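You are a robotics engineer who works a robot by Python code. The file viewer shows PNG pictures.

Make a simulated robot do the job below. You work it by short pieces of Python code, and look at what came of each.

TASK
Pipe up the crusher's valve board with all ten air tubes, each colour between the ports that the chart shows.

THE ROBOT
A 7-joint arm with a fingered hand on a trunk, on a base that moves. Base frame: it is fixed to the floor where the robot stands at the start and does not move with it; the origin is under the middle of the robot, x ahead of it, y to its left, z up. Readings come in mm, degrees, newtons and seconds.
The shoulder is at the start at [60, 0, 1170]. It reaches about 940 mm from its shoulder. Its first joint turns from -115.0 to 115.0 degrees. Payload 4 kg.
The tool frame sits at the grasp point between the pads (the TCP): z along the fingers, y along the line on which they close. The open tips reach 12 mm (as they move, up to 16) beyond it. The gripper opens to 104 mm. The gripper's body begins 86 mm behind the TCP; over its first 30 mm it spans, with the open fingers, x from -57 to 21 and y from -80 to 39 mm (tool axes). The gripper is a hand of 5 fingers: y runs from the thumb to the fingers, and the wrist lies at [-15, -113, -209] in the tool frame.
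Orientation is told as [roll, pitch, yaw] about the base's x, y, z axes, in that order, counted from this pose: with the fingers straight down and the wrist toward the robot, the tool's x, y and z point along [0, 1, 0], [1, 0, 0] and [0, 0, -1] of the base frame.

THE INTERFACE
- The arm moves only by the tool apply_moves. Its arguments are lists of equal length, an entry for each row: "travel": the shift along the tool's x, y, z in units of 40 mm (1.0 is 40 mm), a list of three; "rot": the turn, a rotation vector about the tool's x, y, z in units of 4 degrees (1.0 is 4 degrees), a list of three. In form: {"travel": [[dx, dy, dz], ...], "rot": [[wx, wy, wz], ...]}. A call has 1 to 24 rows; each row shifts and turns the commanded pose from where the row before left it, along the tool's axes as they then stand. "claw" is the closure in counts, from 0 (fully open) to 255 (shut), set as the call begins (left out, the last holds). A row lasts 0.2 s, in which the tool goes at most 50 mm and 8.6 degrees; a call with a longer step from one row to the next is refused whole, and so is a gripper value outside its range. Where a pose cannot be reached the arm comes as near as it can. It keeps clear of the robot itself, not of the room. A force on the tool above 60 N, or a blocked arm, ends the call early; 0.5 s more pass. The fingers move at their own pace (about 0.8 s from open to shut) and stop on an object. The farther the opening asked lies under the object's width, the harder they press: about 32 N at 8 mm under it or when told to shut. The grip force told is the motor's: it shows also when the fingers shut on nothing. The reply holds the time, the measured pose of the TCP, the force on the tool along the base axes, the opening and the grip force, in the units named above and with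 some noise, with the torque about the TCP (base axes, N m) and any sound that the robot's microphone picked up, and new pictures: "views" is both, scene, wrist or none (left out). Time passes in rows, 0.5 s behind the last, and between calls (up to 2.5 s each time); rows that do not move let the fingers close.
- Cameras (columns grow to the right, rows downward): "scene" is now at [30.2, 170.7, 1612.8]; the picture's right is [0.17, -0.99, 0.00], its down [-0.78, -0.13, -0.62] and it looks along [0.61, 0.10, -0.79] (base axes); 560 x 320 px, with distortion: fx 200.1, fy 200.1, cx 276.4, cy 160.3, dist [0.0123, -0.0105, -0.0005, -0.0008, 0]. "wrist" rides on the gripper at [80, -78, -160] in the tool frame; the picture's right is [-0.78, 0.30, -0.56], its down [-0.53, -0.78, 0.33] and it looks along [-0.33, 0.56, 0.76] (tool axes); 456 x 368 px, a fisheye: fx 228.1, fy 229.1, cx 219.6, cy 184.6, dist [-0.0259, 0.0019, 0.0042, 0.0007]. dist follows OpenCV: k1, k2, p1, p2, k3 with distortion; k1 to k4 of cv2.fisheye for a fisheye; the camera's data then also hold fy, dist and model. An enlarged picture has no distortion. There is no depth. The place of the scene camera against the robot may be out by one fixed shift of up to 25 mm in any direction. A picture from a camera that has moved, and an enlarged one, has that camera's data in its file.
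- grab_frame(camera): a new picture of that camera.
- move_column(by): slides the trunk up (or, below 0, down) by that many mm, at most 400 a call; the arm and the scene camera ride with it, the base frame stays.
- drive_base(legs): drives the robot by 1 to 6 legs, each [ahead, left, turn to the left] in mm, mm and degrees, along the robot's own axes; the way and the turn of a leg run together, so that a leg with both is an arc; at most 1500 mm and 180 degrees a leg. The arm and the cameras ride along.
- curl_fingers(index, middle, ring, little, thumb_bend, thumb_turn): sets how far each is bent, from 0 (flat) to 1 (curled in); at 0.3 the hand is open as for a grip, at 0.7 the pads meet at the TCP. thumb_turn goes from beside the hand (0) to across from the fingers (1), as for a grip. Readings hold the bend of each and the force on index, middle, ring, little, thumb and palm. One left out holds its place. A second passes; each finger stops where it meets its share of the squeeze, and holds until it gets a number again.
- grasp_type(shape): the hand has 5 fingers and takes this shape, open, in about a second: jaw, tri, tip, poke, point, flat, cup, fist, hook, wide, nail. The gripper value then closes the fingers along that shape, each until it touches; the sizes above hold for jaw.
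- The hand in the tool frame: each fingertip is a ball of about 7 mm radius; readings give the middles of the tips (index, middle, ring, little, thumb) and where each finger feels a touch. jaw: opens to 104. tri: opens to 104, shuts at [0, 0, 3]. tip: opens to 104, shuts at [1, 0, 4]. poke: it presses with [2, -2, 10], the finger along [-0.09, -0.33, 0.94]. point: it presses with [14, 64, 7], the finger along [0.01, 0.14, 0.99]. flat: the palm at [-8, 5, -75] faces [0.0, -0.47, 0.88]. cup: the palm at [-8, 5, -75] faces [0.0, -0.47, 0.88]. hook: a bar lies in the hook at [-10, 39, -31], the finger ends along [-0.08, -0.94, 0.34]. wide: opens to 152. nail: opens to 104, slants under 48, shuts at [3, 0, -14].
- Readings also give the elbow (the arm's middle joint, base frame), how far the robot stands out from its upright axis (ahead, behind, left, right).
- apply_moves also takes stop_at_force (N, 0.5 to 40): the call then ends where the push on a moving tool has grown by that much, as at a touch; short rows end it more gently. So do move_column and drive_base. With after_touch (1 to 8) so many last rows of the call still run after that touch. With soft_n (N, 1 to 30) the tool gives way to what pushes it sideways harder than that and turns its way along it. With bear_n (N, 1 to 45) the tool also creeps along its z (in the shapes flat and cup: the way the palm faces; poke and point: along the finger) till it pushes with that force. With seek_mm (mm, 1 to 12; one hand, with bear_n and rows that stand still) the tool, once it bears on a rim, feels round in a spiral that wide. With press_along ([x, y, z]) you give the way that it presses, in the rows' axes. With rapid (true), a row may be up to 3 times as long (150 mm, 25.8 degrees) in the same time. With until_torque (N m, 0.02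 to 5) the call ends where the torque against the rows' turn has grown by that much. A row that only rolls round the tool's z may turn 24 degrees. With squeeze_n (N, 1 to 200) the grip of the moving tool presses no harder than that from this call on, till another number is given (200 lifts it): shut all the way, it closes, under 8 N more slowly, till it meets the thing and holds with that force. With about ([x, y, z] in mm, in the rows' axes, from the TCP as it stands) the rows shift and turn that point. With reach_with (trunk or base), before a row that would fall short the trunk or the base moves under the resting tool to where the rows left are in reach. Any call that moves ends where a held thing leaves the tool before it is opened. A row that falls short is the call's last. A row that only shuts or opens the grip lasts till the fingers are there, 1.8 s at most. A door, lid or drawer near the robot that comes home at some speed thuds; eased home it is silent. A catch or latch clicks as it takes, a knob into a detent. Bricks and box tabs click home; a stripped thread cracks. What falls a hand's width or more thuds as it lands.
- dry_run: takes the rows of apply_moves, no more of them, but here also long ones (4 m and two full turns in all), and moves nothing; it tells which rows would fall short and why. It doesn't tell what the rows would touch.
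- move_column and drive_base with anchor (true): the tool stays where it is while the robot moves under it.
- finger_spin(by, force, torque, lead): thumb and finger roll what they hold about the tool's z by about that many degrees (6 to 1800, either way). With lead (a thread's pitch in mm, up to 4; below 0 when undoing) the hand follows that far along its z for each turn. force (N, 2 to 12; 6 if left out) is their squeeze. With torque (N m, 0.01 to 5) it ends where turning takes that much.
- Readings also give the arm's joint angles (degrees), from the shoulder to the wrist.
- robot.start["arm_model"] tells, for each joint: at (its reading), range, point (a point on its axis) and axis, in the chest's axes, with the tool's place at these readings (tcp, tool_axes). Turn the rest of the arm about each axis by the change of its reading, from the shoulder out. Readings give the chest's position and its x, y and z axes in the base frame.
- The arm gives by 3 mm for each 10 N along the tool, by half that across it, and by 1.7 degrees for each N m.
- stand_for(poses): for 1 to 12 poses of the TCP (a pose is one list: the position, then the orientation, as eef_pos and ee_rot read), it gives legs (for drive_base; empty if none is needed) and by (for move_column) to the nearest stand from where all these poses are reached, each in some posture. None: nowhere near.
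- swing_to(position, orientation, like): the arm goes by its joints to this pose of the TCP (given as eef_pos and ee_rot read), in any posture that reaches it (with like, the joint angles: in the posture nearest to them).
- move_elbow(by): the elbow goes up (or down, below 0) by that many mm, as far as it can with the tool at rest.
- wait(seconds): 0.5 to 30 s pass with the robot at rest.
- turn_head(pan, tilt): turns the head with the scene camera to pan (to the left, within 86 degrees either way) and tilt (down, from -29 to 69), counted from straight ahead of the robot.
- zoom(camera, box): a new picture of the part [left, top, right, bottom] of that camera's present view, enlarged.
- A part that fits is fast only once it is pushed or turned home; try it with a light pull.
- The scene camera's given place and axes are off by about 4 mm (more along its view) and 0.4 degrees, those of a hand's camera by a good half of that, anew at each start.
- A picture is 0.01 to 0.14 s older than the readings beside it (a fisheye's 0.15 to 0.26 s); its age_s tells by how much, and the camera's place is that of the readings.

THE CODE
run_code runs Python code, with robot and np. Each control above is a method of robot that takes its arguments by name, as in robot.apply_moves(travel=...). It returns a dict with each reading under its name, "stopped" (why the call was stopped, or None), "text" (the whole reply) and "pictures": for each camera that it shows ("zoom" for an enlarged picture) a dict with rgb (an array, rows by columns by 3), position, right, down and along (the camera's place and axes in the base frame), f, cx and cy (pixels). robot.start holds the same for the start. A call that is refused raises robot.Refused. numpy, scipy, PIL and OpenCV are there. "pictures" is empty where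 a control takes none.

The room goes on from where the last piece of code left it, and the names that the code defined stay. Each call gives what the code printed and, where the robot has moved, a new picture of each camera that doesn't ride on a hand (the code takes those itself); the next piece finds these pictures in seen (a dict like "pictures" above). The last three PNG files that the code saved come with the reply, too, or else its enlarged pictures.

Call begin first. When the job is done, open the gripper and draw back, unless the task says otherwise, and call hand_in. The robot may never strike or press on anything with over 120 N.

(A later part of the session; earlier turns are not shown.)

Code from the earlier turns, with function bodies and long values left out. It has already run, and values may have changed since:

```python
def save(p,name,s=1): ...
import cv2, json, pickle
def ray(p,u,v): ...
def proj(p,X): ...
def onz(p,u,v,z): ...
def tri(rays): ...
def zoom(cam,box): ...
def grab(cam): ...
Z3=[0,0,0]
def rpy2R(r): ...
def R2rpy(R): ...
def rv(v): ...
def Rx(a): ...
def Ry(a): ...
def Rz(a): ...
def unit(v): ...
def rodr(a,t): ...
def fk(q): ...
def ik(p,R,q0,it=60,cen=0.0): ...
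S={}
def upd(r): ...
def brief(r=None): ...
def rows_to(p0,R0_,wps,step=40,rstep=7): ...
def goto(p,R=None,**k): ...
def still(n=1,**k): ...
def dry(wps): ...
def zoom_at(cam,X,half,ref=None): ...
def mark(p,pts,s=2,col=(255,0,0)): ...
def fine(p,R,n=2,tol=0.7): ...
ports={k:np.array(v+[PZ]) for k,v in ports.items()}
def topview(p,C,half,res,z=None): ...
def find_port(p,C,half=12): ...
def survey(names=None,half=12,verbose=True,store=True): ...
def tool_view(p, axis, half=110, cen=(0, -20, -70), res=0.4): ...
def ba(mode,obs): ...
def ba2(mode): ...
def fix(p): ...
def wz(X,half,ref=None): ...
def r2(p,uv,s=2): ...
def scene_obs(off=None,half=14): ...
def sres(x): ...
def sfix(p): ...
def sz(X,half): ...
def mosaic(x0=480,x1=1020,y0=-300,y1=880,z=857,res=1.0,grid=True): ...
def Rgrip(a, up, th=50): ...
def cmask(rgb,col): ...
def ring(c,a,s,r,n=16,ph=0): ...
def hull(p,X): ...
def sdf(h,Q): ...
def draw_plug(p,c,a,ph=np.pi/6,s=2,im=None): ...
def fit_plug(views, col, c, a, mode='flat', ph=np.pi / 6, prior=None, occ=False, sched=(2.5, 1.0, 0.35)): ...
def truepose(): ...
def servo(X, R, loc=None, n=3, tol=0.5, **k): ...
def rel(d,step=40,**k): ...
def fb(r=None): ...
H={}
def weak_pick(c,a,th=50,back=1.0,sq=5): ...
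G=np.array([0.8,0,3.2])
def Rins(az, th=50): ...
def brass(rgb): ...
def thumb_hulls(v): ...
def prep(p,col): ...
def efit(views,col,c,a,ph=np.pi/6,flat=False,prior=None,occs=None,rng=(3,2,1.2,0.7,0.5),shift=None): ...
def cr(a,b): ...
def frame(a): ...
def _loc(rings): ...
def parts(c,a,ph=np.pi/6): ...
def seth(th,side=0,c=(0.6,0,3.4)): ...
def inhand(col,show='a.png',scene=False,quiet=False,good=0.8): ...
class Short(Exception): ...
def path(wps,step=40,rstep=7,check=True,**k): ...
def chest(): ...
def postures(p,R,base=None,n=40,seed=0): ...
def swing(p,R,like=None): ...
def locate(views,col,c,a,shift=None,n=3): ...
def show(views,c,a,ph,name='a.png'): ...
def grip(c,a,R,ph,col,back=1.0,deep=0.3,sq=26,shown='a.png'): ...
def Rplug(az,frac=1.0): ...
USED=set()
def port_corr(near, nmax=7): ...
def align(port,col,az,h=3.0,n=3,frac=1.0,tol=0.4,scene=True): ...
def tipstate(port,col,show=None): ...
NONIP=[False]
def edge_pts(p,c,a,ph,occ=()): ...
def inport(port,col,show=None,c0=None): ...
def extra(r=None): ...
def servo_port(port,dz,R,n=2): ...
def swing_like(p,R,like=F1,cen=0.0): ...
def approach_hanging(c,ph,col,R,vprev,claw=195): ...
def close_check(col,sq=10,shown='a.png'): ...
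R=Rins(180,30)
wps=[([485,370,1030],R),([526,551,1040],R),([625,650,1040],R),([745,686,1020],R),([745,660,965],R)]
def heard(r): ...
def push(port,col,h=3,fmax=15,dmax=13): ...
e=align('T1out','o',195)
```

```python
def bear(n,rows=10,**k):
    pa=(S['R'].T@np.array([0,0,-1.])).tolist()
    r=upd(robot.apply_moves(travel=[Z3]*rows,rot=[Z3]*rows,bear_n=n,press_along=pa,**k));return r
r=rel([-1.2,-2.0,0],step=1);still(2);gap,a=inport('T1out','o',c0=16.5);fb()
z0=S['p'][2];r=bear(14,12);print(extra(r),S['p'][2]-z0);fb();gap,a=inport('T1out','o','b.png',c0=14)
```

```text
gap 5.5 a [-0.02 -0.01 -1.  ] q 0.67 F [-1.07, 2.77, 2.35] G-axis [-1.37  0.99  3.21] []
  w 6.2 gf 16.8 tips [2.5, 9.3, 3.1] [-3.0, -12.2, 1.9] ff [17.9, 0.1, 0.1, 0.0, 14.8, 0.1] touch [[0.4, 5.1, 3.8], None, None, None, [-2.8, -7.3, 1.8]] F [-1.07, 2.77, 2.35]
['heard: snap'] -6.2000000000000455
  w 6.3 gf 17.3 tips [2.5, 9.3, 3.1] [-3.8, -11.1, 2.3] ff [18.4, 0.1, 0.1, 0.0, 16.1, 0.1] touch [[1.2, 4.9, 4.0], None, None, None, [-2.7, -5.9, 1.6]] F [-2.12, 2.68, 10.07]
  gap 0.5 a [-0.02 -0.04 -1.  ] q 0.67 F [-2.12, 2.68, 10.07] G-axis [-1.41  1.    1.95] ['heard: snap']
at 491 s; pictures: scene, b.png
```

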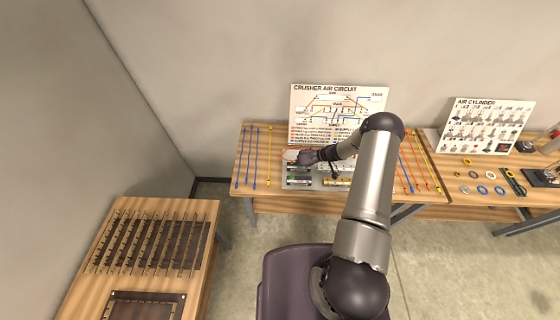

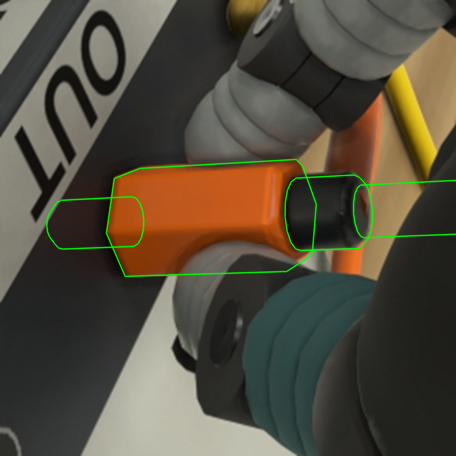

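```python
def pulltest(port,col):
    r=rel([0,0,3],step=1.5);still(2);F=S['r']['mean force'][2]
    for i in range(4):
        if F<-3:break
        r=rel([0,0,min(3,(F+4.5)*0.45)],step=1.5);still(2);F=S['r']['mean force'][2]
    return inport(port,col,c0=11.7)
pulltest('T1out','o');fb()
def release(az,up=70):
    r=still(4,claw=208);e=np.array([np.cos(np.radians(az)),np.sin(np.radians(az)),0])
    p=S['p'];return path([(p+8*e+[0,0,14],S['R']),(p+35*e+[0,0,up],S['R'])],step=10)
release(195);USED.add('T1out');still(1)
ims=[]
for k in ('T1out','rear'):
    P=ports[k];v=wz(P+[0,0,12],20);f,ks=port_corr(P);Pc=2*P-f(P)
    NONIP[0]=True;o=efit([v],'o',Pc+[0,0,11.5],[0,0,-1],H['ph'],occs=[thumb_hulls(v)],prior=lambda c,a:np.r_[(c-Pc)[:2]/.3,a[:2]/.03]);NONIP[0]=False;print(k,o[0]-Pc,o[3]);ims.append(draw_plug(v,*o[:3],s=1))
save(np.hstack(ims),'b.png')
```

```text
gap 0.6 a [ 0.05  0.04 -1.  ] q 0.65 F [-1.62, 2.35, -4.04] G-axis [-0.7   1.62  3.23] []
  w 5.6 gf 16.7 tips [2.5, 9.3, 3.1] [-3.2, -11.8, 1.9] ff [17.9, 0.1, 0.0, 0.0, 15.0, 0.1] touch [[0.5, 4.6, 4.0], None, None, None, [-2.4, -6.4, 1.2]] F [-1.62, 2.35, -4.04]
T1out [-0.3   0.2  11.41] [0.9954771995544434]
rear [-0.07  0.24 11.34] [0.7961356043815613]
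at 500 s; pictures: scene, b.png
```

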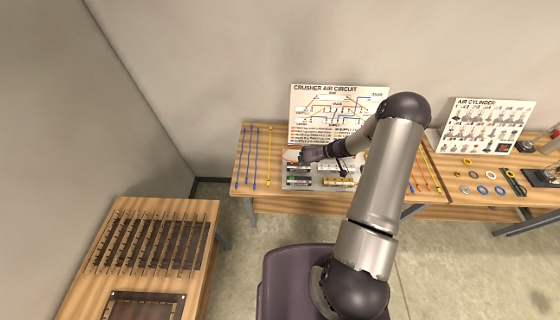

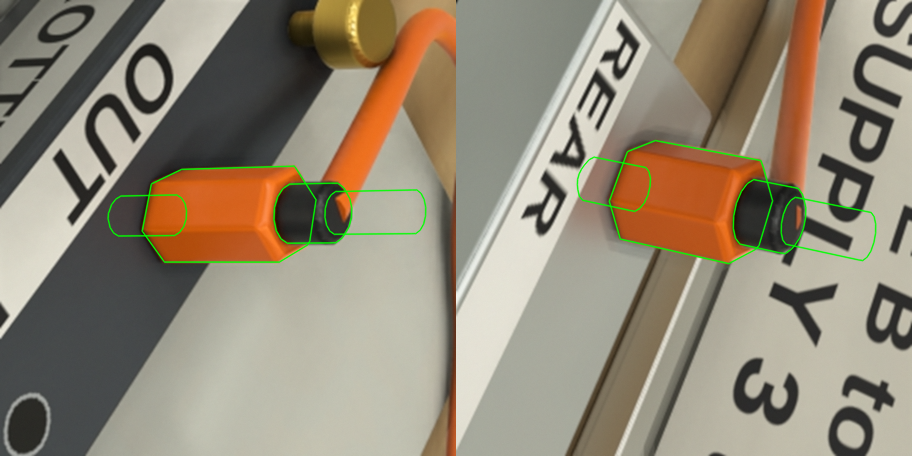

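```python
def xedge(y): return 513+0.04*(y-372)
def drive_to(x,y,**k):
    cp,CA=chest();h=np.degrees(np.arctan2(CA[1,0],CA[0,0]));d=Rz(-h)@np.array([x-cp[0],y-cp[1],0])
    r=upd(robot.drive_base(legs=[[float(d[0]),float(d[1]),float(-h)]],**k));return r
path([([580,450,1080],Rins(180,15))],step=30)
drive_to(125,70);brief();print(chest()[0])
def look_flat(col,c,a):
    c=np.array(c,float);a=unit(a);Rp=Rgrip(a,[0,0,1],50)
    path([(c-50*a+[0,0,130],Rp),(c-50*a+[0,0,70],Rp)],step=30,claw=205);still(2)
    v=wz(c,28);o=fit_plug([v],col,c,a,sched=(2.5,));o=efit([v],col,o[0],o[1],np.pi/6,flat=True,occs=[thumb_hulls(v)],rng=(2,1,0.5));print(o[:4]);show([v],*o[:3],name='c.png');return o[0],o[1]
c,a=look_flat('o',[541.5,-49.3,856],[-1,0,0]);brief();print(S['r']['elbow'])
```

```text
t 504.6 p [635.9, 63.2, 1080.1] rot [-14.9, -0.1, 89.9] F [0.1, 0.0, 0.2] w 19.8 q [15.4, 42.4, -1.7, 104.1, -121.3, -49.6, 22.4]
[ 124.7   72.9 1319.5]
(array([542.61, -49.58, 856.  ]), array([-1.  ,  0.01,  0.  ]), np.float64(0.4428748280919824), [0.9737750291824341])
t 507.7 p [592.6, -51.2, 922.9] rot [40.0, -0.1, 90.0] F [-0.13, 0.08, 0.0] w 19.8 q [16.9, 91.2, -16.2, 43.8, -143.6, -97.9, 67.1]
[515.8, -28.8, 1308.9]
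at 508 s; pictures: scene, c.png
```

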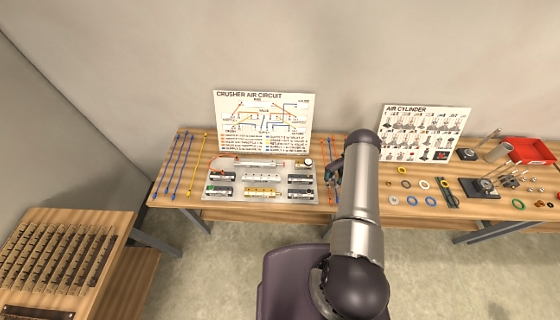

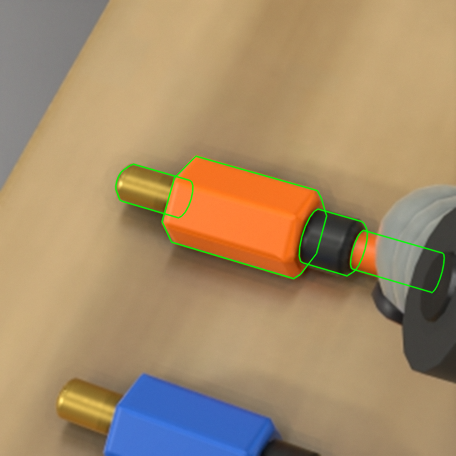

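```python
def drag(c,a,over=40):
    Rp=Rgrip(a,[0,0,1],50);g=c-1.0*a;g[2]=856
    servo(g+[0,0,25],Rp,n=1,step=20);servo(g+[0,0,7.5],Rp,n=2,tol=0.8,step=10)
    for i in range(7):
        r=rel([0,0,-1.5 if i else -3.5],step=1.5);r=still(2)
        if r['mean force'][2]>3:break
    p,Rt=truepose();print('G',p+Rt@G-g,'F',r['mean force'])
    r=still(5,claw=255,squeeze_n=9);fb()
    F=r['mean force'][2];r=rel([0,0,0.8+0.35*F],step=1);r=still(1);fb()
    L=(g[0]-xedge(g[1])+over)/-a[0]
    r=rel(a*L,step=6);fb()
    still(4,claw=197);p,Rt=truepose();return p+Rt@G
g=drag(c,a,45);print(g)
ims=[]
for i in range(3):
    upd(robot.wait(seconds=[1,8,15][i]));ims.append(wz(g+[0,0,-15],36)['rgb'])
save(np.hstack(ims),'a.png');save(sz(g,12),'b.png')
```

```text
G [ 1.75 -0.53  4.98] F [-0.09, -0.02, 5.47]
  w 6.7 gf 9.2 tips [1.0, 8.9, 4.6] [1.8, -11.1, 3.3] ff [8.2, 0.0, 0.0, 0.0, 9.9, 0.0] touch [[-0.9, 5.7, 5.9], None, None, None, [0.3, -7.9, 5.9]] F [0.19, -1.03, 5.4]
  w 7.6 gf 4.1 tips [1.0, 10.1, 4.1] [-0.5, -10.8, 3.1] ff [3.3, 0.1, 0.0, 0.1, 3.4, 0.0] touch [[-1.3, 6.1, 6.1], None, None, None, [-1.8, -5.8, 6.0]] F [-0.17, 0.08, -0.07]
STOPPED: stopped in row 15: the held thing left the tool; the commanded pose is now the measured one
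  w 0.0 gf 5.0 tips [1.7, 5.6, 4.0] [-0.4, -4.5, 3.9] ff [0.0, 0.0, 0.1, 0.0, 0.0, 0.0] touch None F [-0.7, -0.4, -0.2]
[467.13 -48.23 860.88]
at 547 s; pictures: scene, a.png, b.png
```

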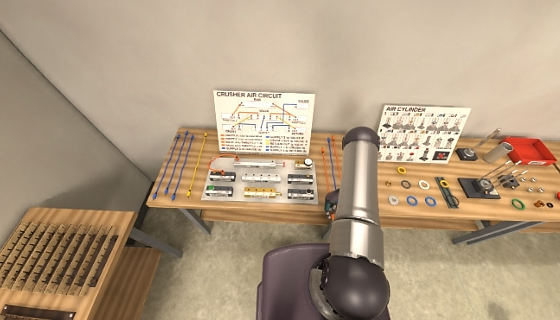

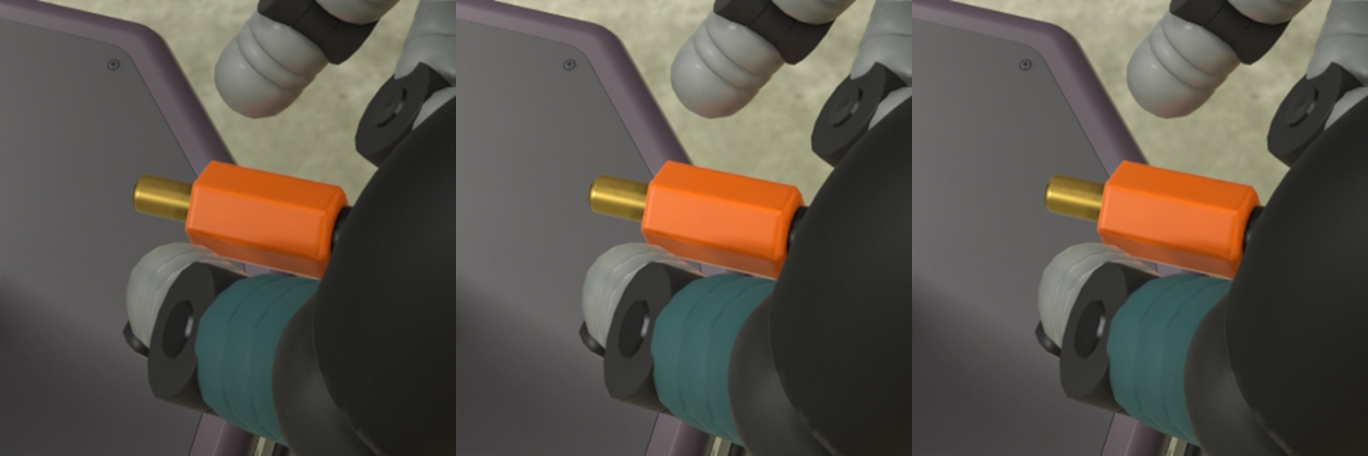

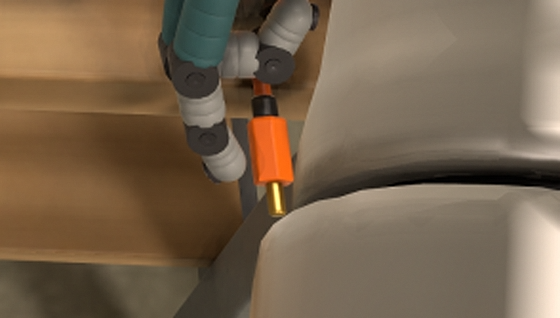

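```python
def find_overhang(col,g):
    # plug sticking out over the edge, near g
    v=wz(g+[0,0,-8],32);s_=sz(g+[0,0,-8],10);occ=thumb_hulls(v)
    prep(v,col);m=cv2.erode((v['_m']['sleeve']>0.5).astype(np.uint8),np.ones((25,25),np.uint8));n,lab,st,cen=cv2.connectedComponentsWithStats(m);i=1+st[1:,4].argmax()
    c0=onz(v,*cen[i],852)
    o=efit([v,s_],col,c0,[-1,0,-0.1],np.pi/6,occs=[occ,()],shift=[1e-3,1.0],rng=(5,3,2,1.2,0.7,0.5));print(o);show([v,s_],*o[:3],name='c.png');return o
o=find_overhang('o',g+[8,0,0])
```

```text
(array([474.  , -48.74, 850.17]), array([-0.99,  0.  , -0.12]), np.float64(0.5792988515714557), [0.9634146094322205, 0.8552836179733276], array([ 0.  ,  0.  , -0.16,  0.4 ]))
at 547 s; pictures: c.png
```

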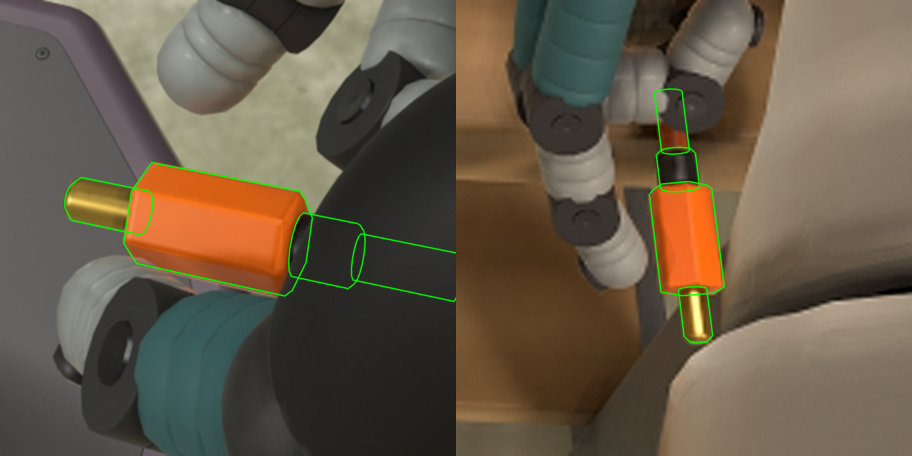

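```python
c,a,ph=o[:3];th=42
R=Rgrip(a,[0,0,1],th);al=R.T@a;d=R@unit(cr(al,(0,1,0)));g=c-2.0*a+0.0*d
print(servo(g,R,step=4)-g,S['r']['mean force'])
H.update(c=G+2*al,a=al,ph=ph);close_check('o')
```

```text
[ 0.23 -1.16  0.59] [0.3, 0.1, 1.1]
  w 5.2 gf 4.4 tips [1.3, 10.1, 4.7] [-1.3, -14.3, 3.5] ff [4.9, 0.1, 0.1, 0.0, 5.3, 0.0] touch [[2.0, 4.2, 3.3], None, None, None, [-1.1, -8.2, 4.3]] F [-0.03, 0.21, 0.93]
inhand c [ 1.91 -1.62  4.52] theta 42.5 side -4.4 along 1.6 off -1.1 world a [-0.99 -0.07 -0.11] tip [451.83 -52.74 847.6 ] q 0.95
at 553 s; pictures: scene, a.png
```

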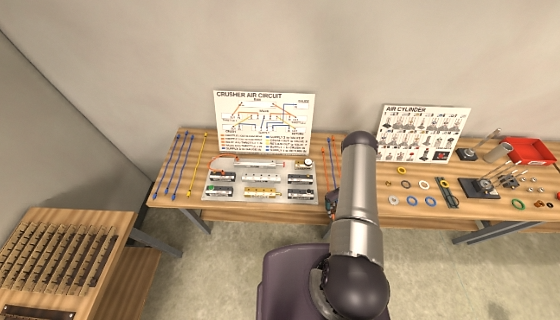

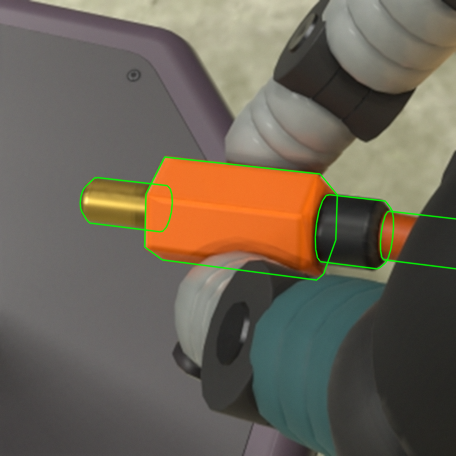

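```python
r=still(4,claw=255,squeeze_n=14);fb();r=still(4,squeeze_n=23);fb()
wps=[([480,-48,900],rpy2R([30,0,90])),([540,-48,980],rpy2R([5,0,90])),([600,-48,1080],rpy2R([-15,0,90]))]
r=path(wps,step=14,rstep=5);fb();brief();inhand('o','c.png')
save(sz([720,-50,950],45),'a.png',2)
```

```text
w 3.1 gf 5.9 tips [1.4, 9.8, 5.3] [-0.9, -12.8, 3.3] ff [7.0, 0.0, 0.1, 0.0, 7.0, 0.0] touch [[1.5, 5.1, 4.2], None, None, None, [-1.6, -7.7, 5.5]] F [0.08, 0.09, 0.36]
  w 1.3 gf 10.5 tips [1.4, 9.8, 5.3] [-2.0, -12.8, 4.4] ff [11.1, 0.1, 0.0, 0.0, 11.2, 0.1] touch [[0.4, 4.8, 4.9], None, None, None, [-1.9, -8.2, 4.6]] F [0.02, -0.1, 0.12]
  w 1.5 gf 10.5 tips [2.1, 7.3, 5.1] [-2.0, -12.8, 4.4] ff [12.1, 0.1, 0.0, 0.0, 12.0, 0.0] touch [[2.0, 3.9, 3.1], None, None, None, [-1.2, -7.7, 3.7]] F [-0.2, 0.3, 0.3]
t 559.6 p [601.5, -45.1, 1079.7] rot [-14.8, 0.3, 90.2] F [-0.2, 0.3, 0.3] w 1.5 q [23.1, 44.3, -11.1, 101.3, -125.0, -61.1, 13.8]
inhand c [ 2.2  -2.73  4.16] theta 49.6 side -11.0 along 1.2 off -1.8 world a [-0.56 -0.2  -0.81] tip [ 588.34  -53.04 1057.45] q 0.86
at 563 s; pictures: scene, c.png, a.png
```

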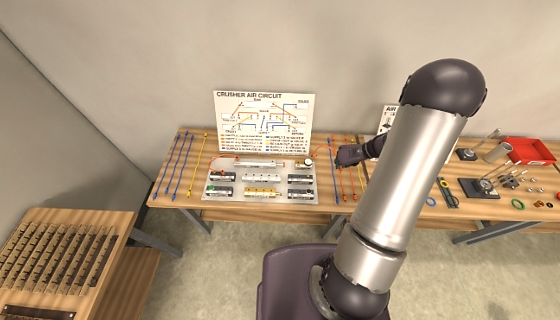

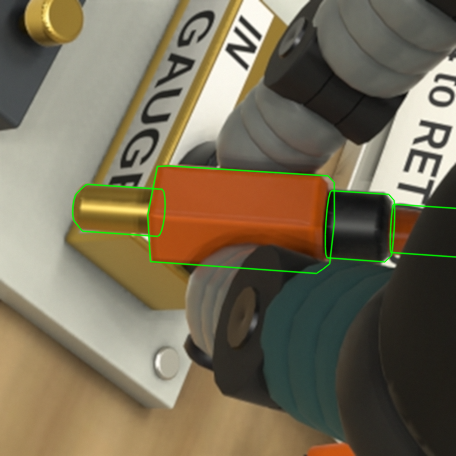

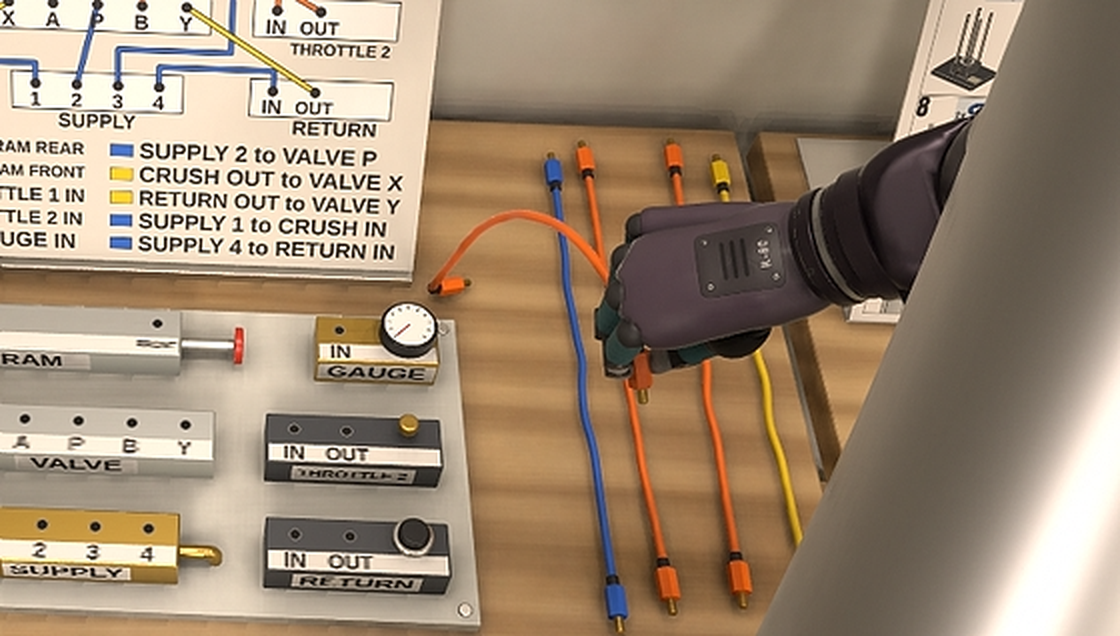

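```python
for sq in (16,22):
    r=still(5,claw=255,squeeze_n=sq);fb();print(extra())
inhand('o','c.png')
```

```text
w 1.1 gf 6.8 tips [0.7, 9.0, 5.7] [-3.0, -12.7, 4.0] ff [9.6, 0.0, 0.0, 0.0, 9.6, 0.0] touch [[0.5, 4.6, 3.7], None, None, None, [-2.1, -7.7, 4.6]] F [0.27, -0.11, 0.01]
[]
  w 1.6 gf 10.0 tips [2.7, 8.4, 5.4] [-3.2, -11.3, 2.5] ff [10.8, 0.0, 0.1, 0.1, 10.8, 0.1] touch [[0.6, 4.9, 4.5], None, None, None, [-0.8, -7.1, 4.2]] F [-0.09, 0.0, 0.03]
[]
inhand c [ 1.33 -1.93  5.28] theta 59.9 side -13.5 along 2.1 off 0.4 world a [-0.69 -0.24 -0.69] tip [ 586.57  -53.13 1059.08] q 0.89
at 568 s; pictures: scene, c.png
```

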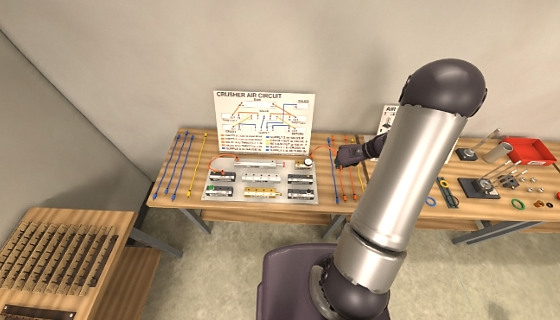

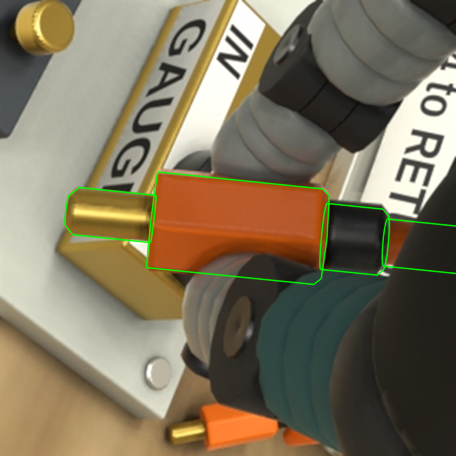

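```python
r=still(5,claw=255,squeeze_n=48);fb();print(extra());inhand('o','c.png')
```

```text
w 1.3 gf 14.3 tips [0.7, 9.1, 5.2] [0.0, -11.8, 3.6] ff [15.9, 0.0, 0.0, 0.0, 15.8, 0.0] touch [[0.9, 4.4, 4.2], None, None, None, [-0.1, -6.3, 4.3]] F [0.01, -0.24, 0.11]
[]
inhand c [ 2.29 -1.54  4.83] theta 63.2 side -3.9 along 1.9 off -0.5 world a [-0.74 -0.07 -0.66] tip [ 584.25  -49.09 1059.73] q 0.96
at 572 s; pictures: scene, c.png
```

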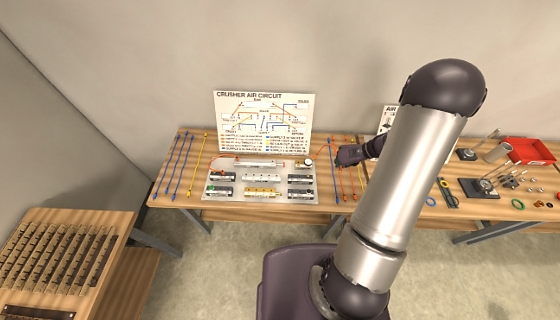

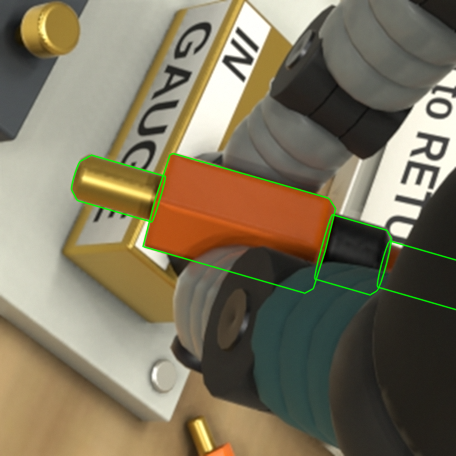

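```python
r=path([([660,-45,1200],rpy2R([-10,0,90])),([680,-45,1300],rpy2R([-10,0,90]))],step=14,rstep=5,squeeze_n=26);fb();brief()
upd(robot.wait(seconds=3))
r=path([([430,-45,1300],rpy2R([0,0,90]))],step=14,rstep=5);fb();brief();upd(robot.wait(seconds=2))
save(grab('wrist'),'b.png',2);save(sz([450,-45,1100],75),'a.png',2)
```

```text
w 0.8 gf 11.8 tips [0.7, 9.1, 5.2] [-2.3, -12.2, 3.8] ff [13.7, 0.1, 0.0, 0.1, 13.6, 0.1] touch [[0.6, 4.9, 3.9], None, None, None, [-1.3, -7.1, 3.7]] F [0.8, 0.1, -0.1]
t 578.8 p [677.6, -45.3, 1300.2] rot [-10.2, 0.1, 90.1] F [0.8, 0.1, -0.1] w 0.8 q [16.2, 33.8, -15.9, 74.4, -135.0, -87.9, 48.0]
  w 0.7 gf 11.3 tips [1.7, 8.9, 4.2] [-2.3, -12.2, 3.8] ff [12.8, 0.1, 0.0, 0.0, 12.8, 0.0] touch [[1.4, 5.0, 4.6], None, None, None, [-0.3, -6.4, 4.5]] F [0.5, -0.1, -0.6]
t 586.2 p [429.3, -48.0, 1301.1] rot [0.3, -0.3, 89.8] F [0.5, -0.1, -0.6] w 0.7 q [20.7, 7.1, -23.1, 110.3, -151.5, -91.4, 39.4]
at 589 s; pictures: scene, b.png, a.png
```

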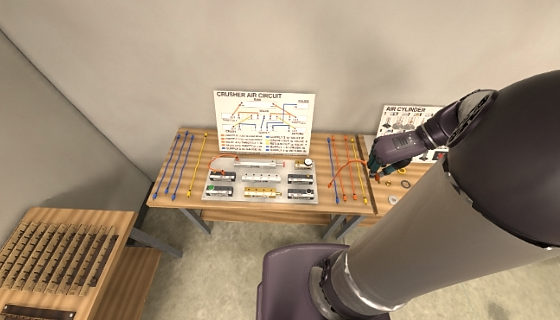

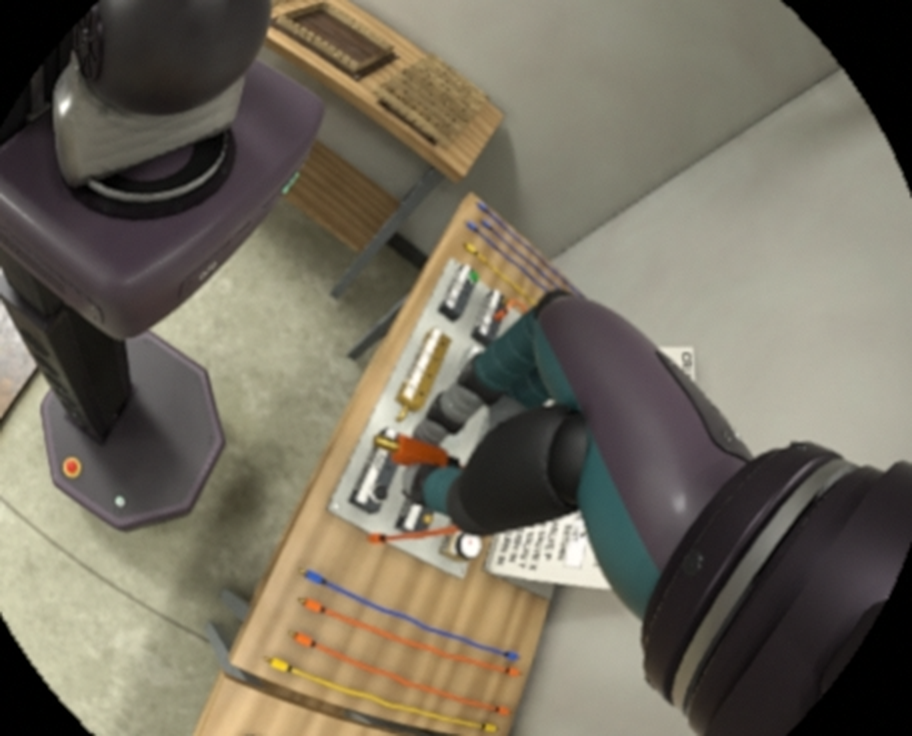

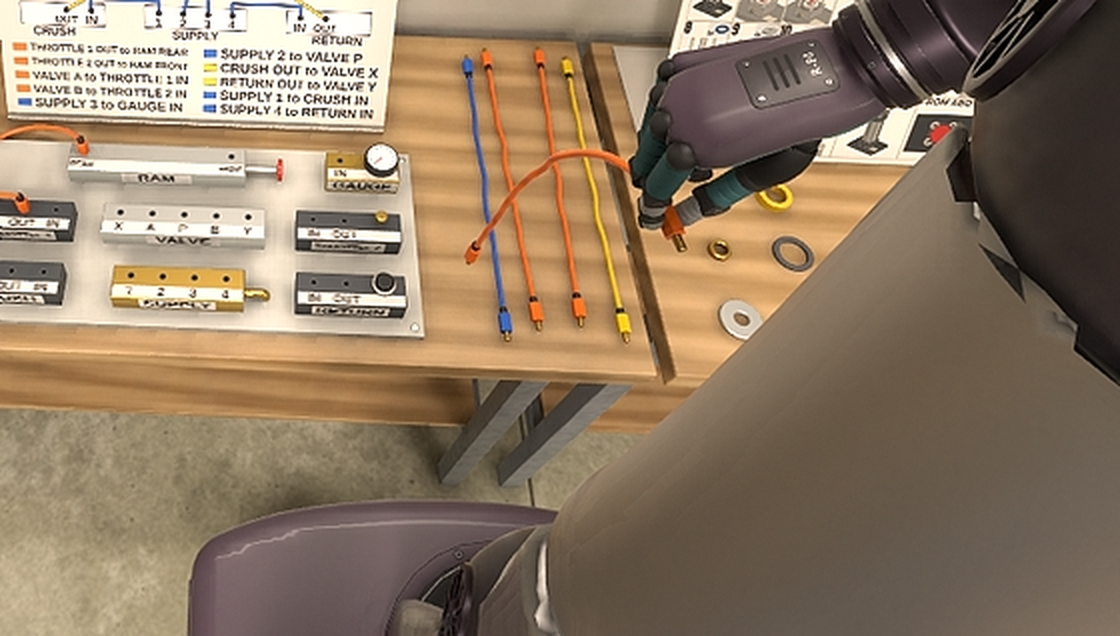

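```python
wps=[([380,-45,1280],rpy2R([35,0,90])),([380,-45,1100],rpy2R([35,0,90]))]
print(dry(wps+[([380,-45,980],rpy2R([35,0,90])),([600,-40,930],rpy2R([0,0,90])),([800,-40,880],Rins(180,30))]))
```

```text
every row is in reach
fingertips at the last pose, as now bent (base frame): [[805.0, -29.0, 876.0], [782.0, -40.0, 935.0], [793.0, -42.0, 950.0], [801.0, -44.0, 960.0], [808.0, -50.0, 879.0]]
at 592 s; pictures: scene
```

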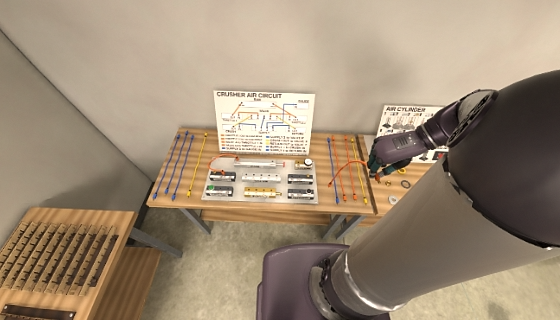

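```python
r=path([([370,-45,1290],rpy2R([35,0,90]))],step=12,rstep=4);upd(robot.wait(seconds=1))
r=path([([370,-45,1000],rpy2R([35,0,90]))],step=12,rstep=5);fb();brief()
save(grab('wrist'),'b.png',2);save(sz([450,-45,900],60),'a.png',2)
```

```text
w 0.7 gf 11.3 tips [1.7, 8.9, 4.2] [-0.8, -12.1, 4.1] ff [12.7, 0.0, 0.0, 0.0, 12.9, 0.0] touch [[1.9, 4.9, 5.0], None, None, None, [-0.2, -7.2, 4.3]] F [0.2, 1.8, -0.7]
t 605.4 p [368.6, -50.4, 999.6] rot [35.0, 0.2, 90.2] F [0.2, 1.8, -0.7] w 0.7 q [18.7, 62.3, -21.2, 105.3, -148.1, -70.0, 37.8]
at 606 s; pictures: scene, b.png, a.png
```

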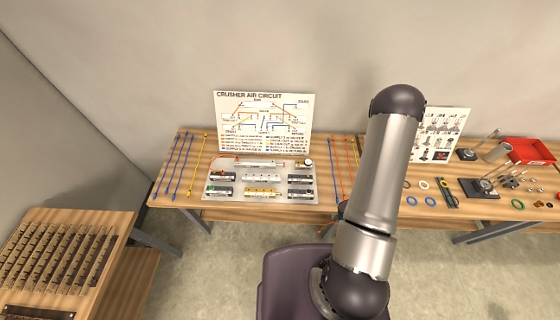

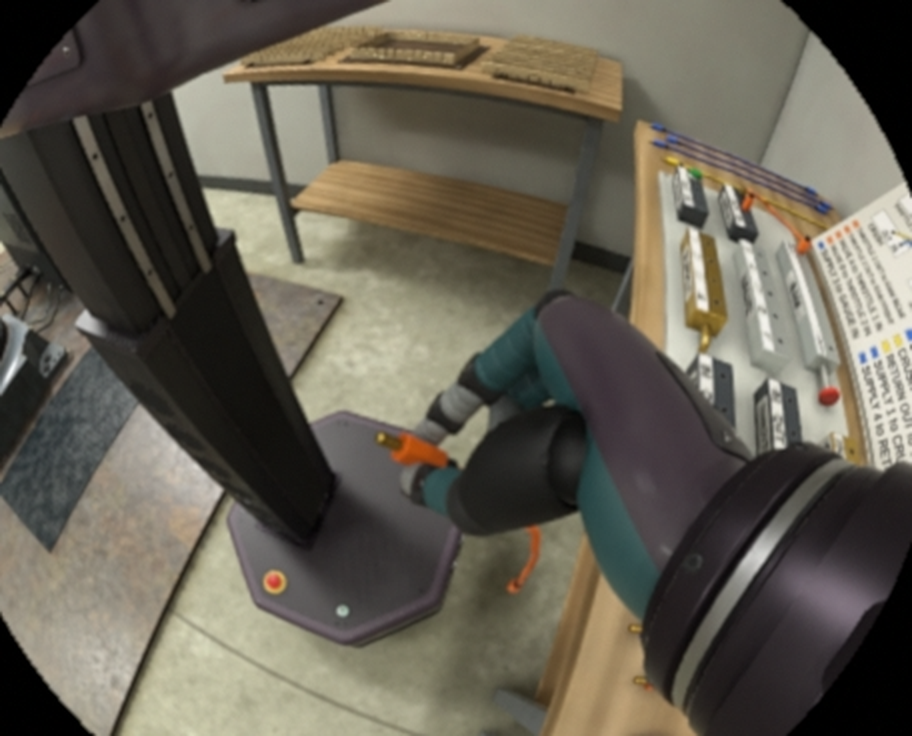

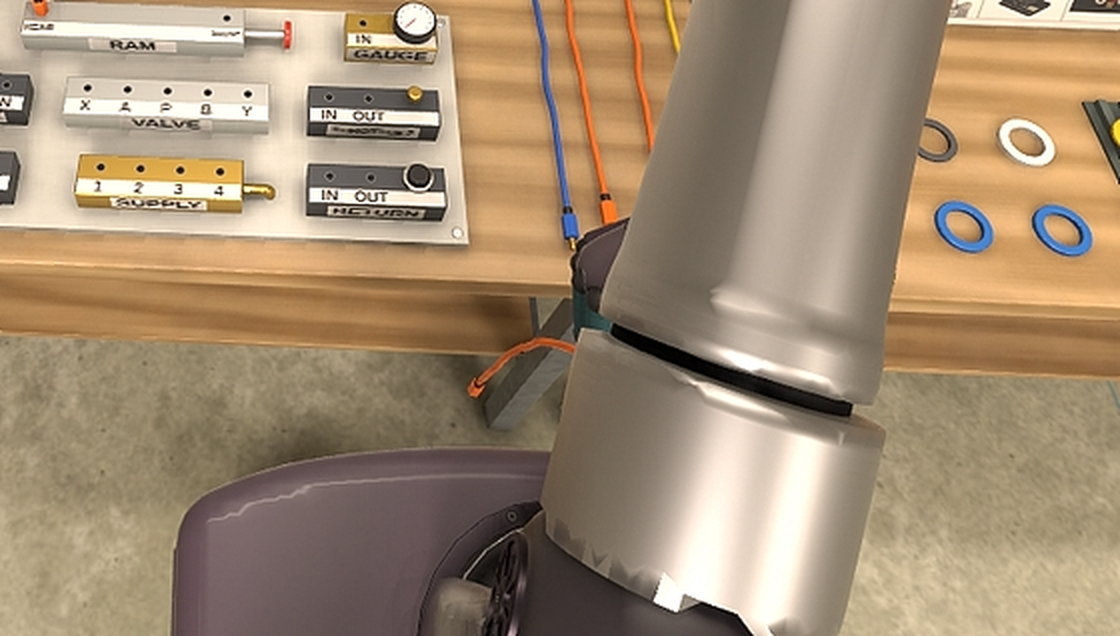

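```python
r=path([([520,-40,970],rpy2R([25,0,90])),([650,-40,930],rpy2R([5,0,90])),([790,-40,900],rpy2R([-10,0,90]))],step=10,rstep=4,squeeze_n=16);fb();brief()
still(2);save(grab('wrist'),'b.png',2);save(sz([620,-45,870],40),'a.png',2)
```

```text
w 0.0 gf 6.9 tips [2.2, 6.0, 4.4] [-1.7, -10.1, 3.3] ff [6.3, 0.0, 0.0, 0.0, 6.4, 0.1] touch [[2.4, 4.5, 4.2], None, None, None, [-0.9, -7.1, 3.2]] F [-0.6, -0.5, 0.4]
t 619.3 p [789.8, -37.9, 898.8] rot [-10.2, -0.2, 90.2] F [-0.6, -0.5, 0.4] w 0.0 q [18.6, 89.4, -7.5, 39.1, -129.1, -67.4, 40.1]
at 621 s; pictures: scene, b.png, a.png
```

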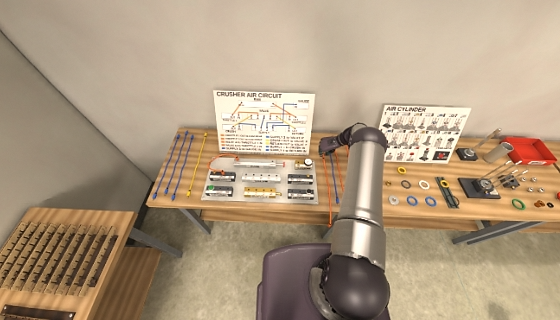

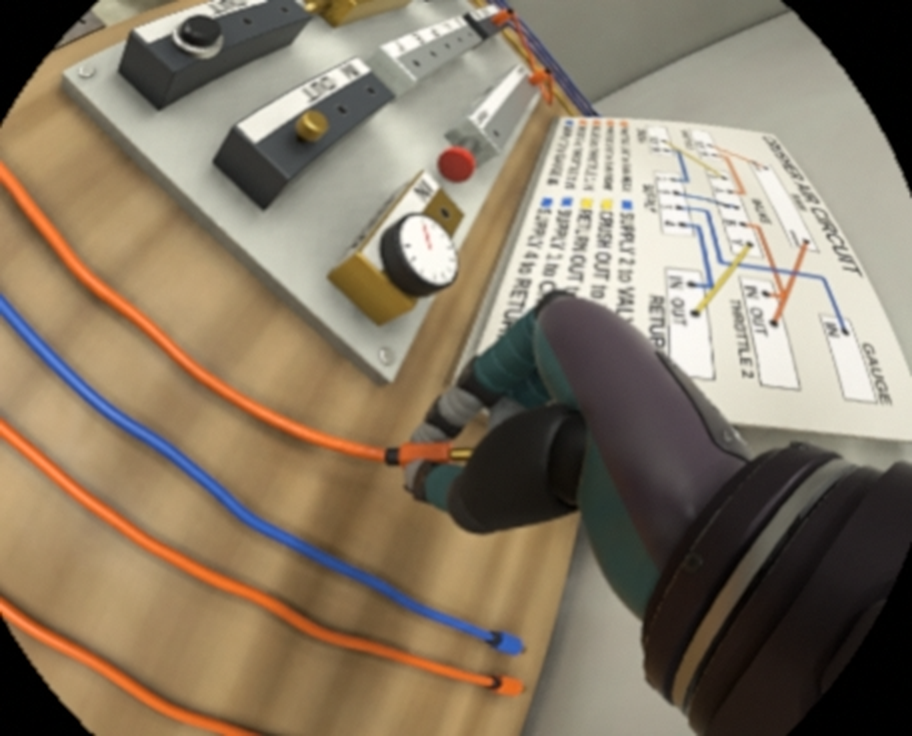

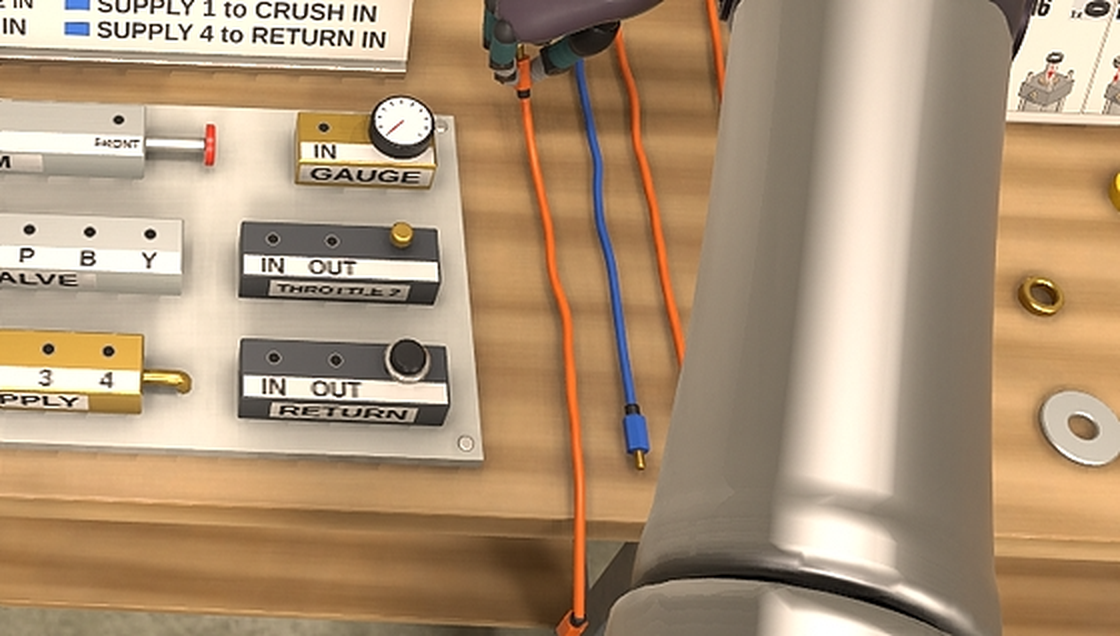

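```python
r=path([([812,-46,872],rpy2R([-12,0,90]))],step=6,rstep=4);fb()
still(4,claw=200);path([([805,-50,940],rpy2R([-12,0,90]))],step=15)
path([([640,-40,1020],Rins(180,20)),([450,-40,960],Rins(180,32))],step=35);still(2);brief();print(S['r']['elbow'])
def blobs(p,col,k):
    prep(p,col);m=cv2.erode((p['_m']['sleeve']>0.5).astype(np.uint8),cv2.getStructuringElement(cv2.MORPH_ELLIPSE,(k,k)));n,lab,st,cen=cv2.connectedComponentsWithStats(m)
    return [(cen[i],st[i,4]) for i in range(1,n)]
def find_hanging(col,guess,rad=45):
    guess=np.array(guess,float);w=fix(grab('wrist'));dw=np.linalg.norm(guess-w['position'])
    v=wz(guess,min(90,(rad+25)*230/dw),w);s_=sz(guess,max(9,(rad+25)*0.2))
    kv=v['f']/((guess-v['position'])@v['along']);ks=s_['f']/((guess-s_['position'])@s_['along']);best=None
    for a_,n1 in blobs(v,col,int(8*kv)|1):
        for b_,n2 in blobs(s_,col,int(8*ks)|1):
            X,e=tri([ray(v,*a_),ray(s_,*b_)]);sc=e[0]+0.03*np.linalg.norm(X-guess)
            if X[0]<xedge(X[1])+5 and (best is None or sc<best[0]):best=(sc,X,e)
    if best is None or best[2][0]>5:
        save(np.hstack([v['rgb'],cv2.resize(s_['rgb'],(803,456))]),'a.png');raise Exception('not found %s'%(best,))
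    X=best[1]+[0,0,1];v=wz(X,20,w);s_=sz(X,8)
    c,a,ph=locate([v,s_],col,X,[0,0,-1],shift=[1e-3,0.8]);show([v,s_],c,a,ph,'c.png');return c,a,ph,v
c,a,ph,v=find_hanging('o',[462,-42,820])
```

```text
w 1.3 gf 7.1 tips [0.6, 6.0, 3.9] [-2.1, -8.9, 2.9] ff [7.0, 0.1, 0.0, 0.1, 7.1, 0.1] touch [[1.5, 5.5, 4.2], None, None, None, [-1.8, -7.4, 3.3]] F [0.0, -0.1, -0.8]
t 631.4 p [448.0, -37.9, 960.1] rot [-31.9, 0.2, 89.7] F [-0.31, -0.07, -0.02] w 24.4 q [57.6, 61.2, 3.9, 123.7, -106.5, -42.3, -51.1]
[347.5, -187.3, 1492.5]
plug c [452.39 -48.57 823.66] a [-0.01 -0.01 -1.  ] q [0.99 0.92] shift [-0.    0.   -0.23 -0.19]
at 631 s; pictures: scene, c.png
```

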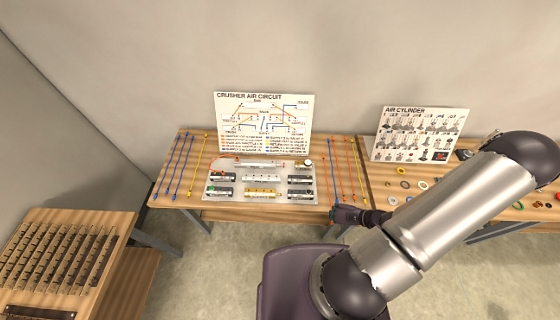

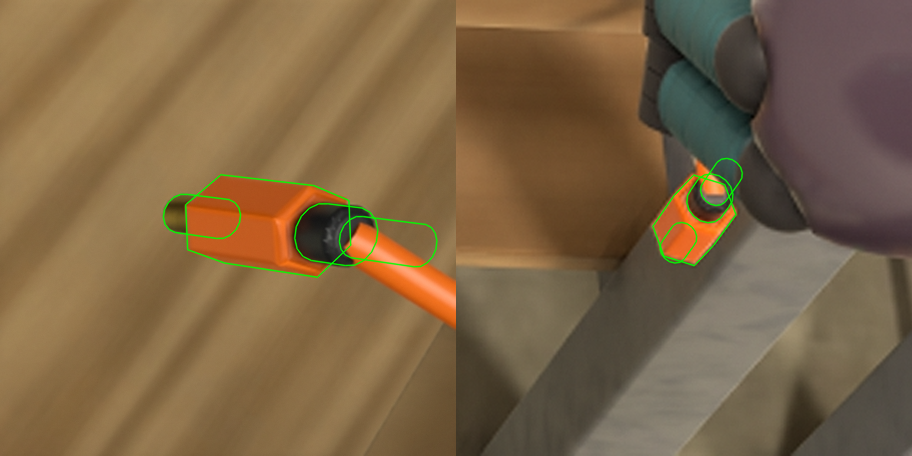

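```python
def grip_hanging(col,c,ph,az=180,th=28,sq=17,along=3.5):
    R=Rins(az,th);e=np.array([np.cos(np.radians(az)),np.sin(np.radians(az)),0]);g=c+[0,0,along]
    still(1,claw=195)
    path([(g+30*e+[0,0,25]-R@G,R)],step=25);servo(g+14*e+[0,0,2],R,n=1,step=12)
    for it in range(3):
        err=servo(g,R,step=6)-g
        t=np.radians(th);seth(th,0,G+along*np.array([np.sin(t),0,np.cos(t)]));H['ph']=ph if it==0 else H['ph']
        al,off=close_check(col,10,'c.png');gf=S['r']['gripper_force']
        if abs(off+0.4)<1.7 and 1.5<al<5.5 and gf>7.5:break
        if it==2:print('NOT CENTRED');return False
        still(3,claw=200);g=g+err-e*np.clip(off+0.4,-3,3)*0.8+[0,0,np.clip(along-al,-4,4)]
    still(2,squeeze_n=sq);return True
grip_hanging('o',c,ph)
```

```text
w 10.8 gf 9.9 tips [0.7, 8.4, 4.3] [0.9, -13.4, 1.3] ff [8.2, 0.1, 0.0, 0.0, 8.1, 0.0] touch [[0.5, 4.4, 2.8], None, None, None, [0.7, -7.9, 2.5]] F [-0.08, 0.07, 0.06]
inhand c [ 2.54 -2.6   3.98] theta 29.5 side -4.9 along 1.9 off -0.9 world a [-0.03 -0.09 -1.  ] tip [450.01 -54.03 803.51] q 0.91
at 642 s; pictures: scene, c.png
```

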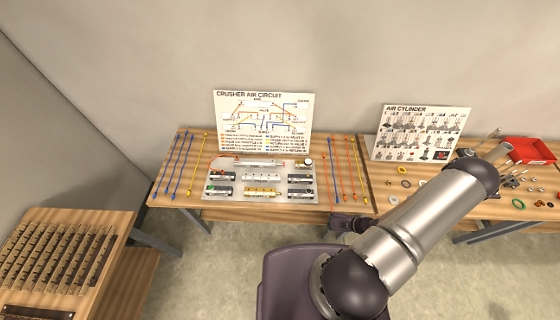

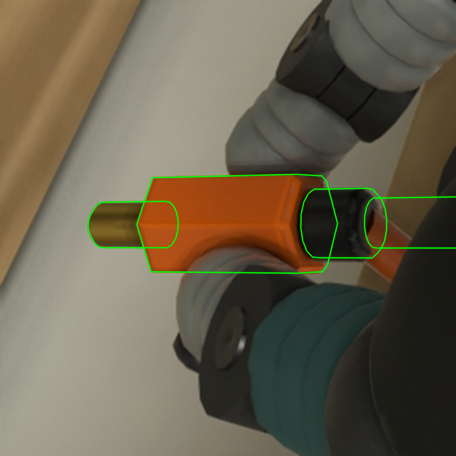

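```python
R=Rins(180,28)
r=path([([445,-48,900],R),([520,-45,1100],R),([560,-45,1290],R)],step=16);fb();brief()
r=path([([520,-20,1300],Rins(130,28)),([500,0,1300],Rins(90,28))],step=16,rstep=5);brief()
drive_to(70,250);brief();fb()
wps=[([450,195,1280],Rins(80,28)),([450,195,970],Rins(70,28))]
print(dry(wps+[([753,232,930],Rins(70,28))]))
save(grab('wrist'),'b.png',2)
```

```text
w 7.9 gf 17.2 tips [3.2, 8.9, 3.9] [-1.4, -11.8, 2.0] ff [14.9, 0.0, 0.0, 0.0, 15.2, 0.0] touch [[2.7, 4.5, 3.9], None, None, None, [-1.0, -6.8, 2.4]] F [-0.9, -0.3, -0.7]
t 649.0 p [558.2, -41.8, 1289.6] rot [-28.0, -0.1, 90.2] F [-0.9, -0.3, -0.7] w 7.9 q [34.8, 11.5, -4.1, 109.6, -131.7, -73.5, 21.0]
t 655.5 p [503.0, -1.9, 1301.6] rot [-28.0, 0.2, -0.2] F [0.1, -0.8, -0.3] w 7.8 q [-78.4, 71.1, -126.6, 134.8, -103.1, -62.9, 100.2]
t 657.5 p [446.5, 174.1, 1301.6] rot [-28.1, 0.2, -0.5] F [-0.7, 0.5, -0.2] w 7.8 q [-78.5, 71.2, -126.7, 134.7, -103.3, -63.0, 100.3]
  w 7.8 gf 16.8 tips [3.2, 8.9, 3.9] [-1.4, -11.8, 2.0] ff [15.1, 0.0, 0.0, 0.0, 15.2, 0.1] touch [[2.5, 5.4, 2.8], None, None, None, [-0.6, -7.5, 3.6]] F [-0.7, 0.5, -0.2]
every row is in reach
fingertips at the last pose, as now bent (base frame): [[761.0, 229.0, 925.0], [758.0, 251.0, 986.0], [752.0, 240.0, 999.0], [747.0, 234.0, 1010.0], [740.0, 233.0, 929.0]]
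at 658 s; pictures: scene, b.png
```

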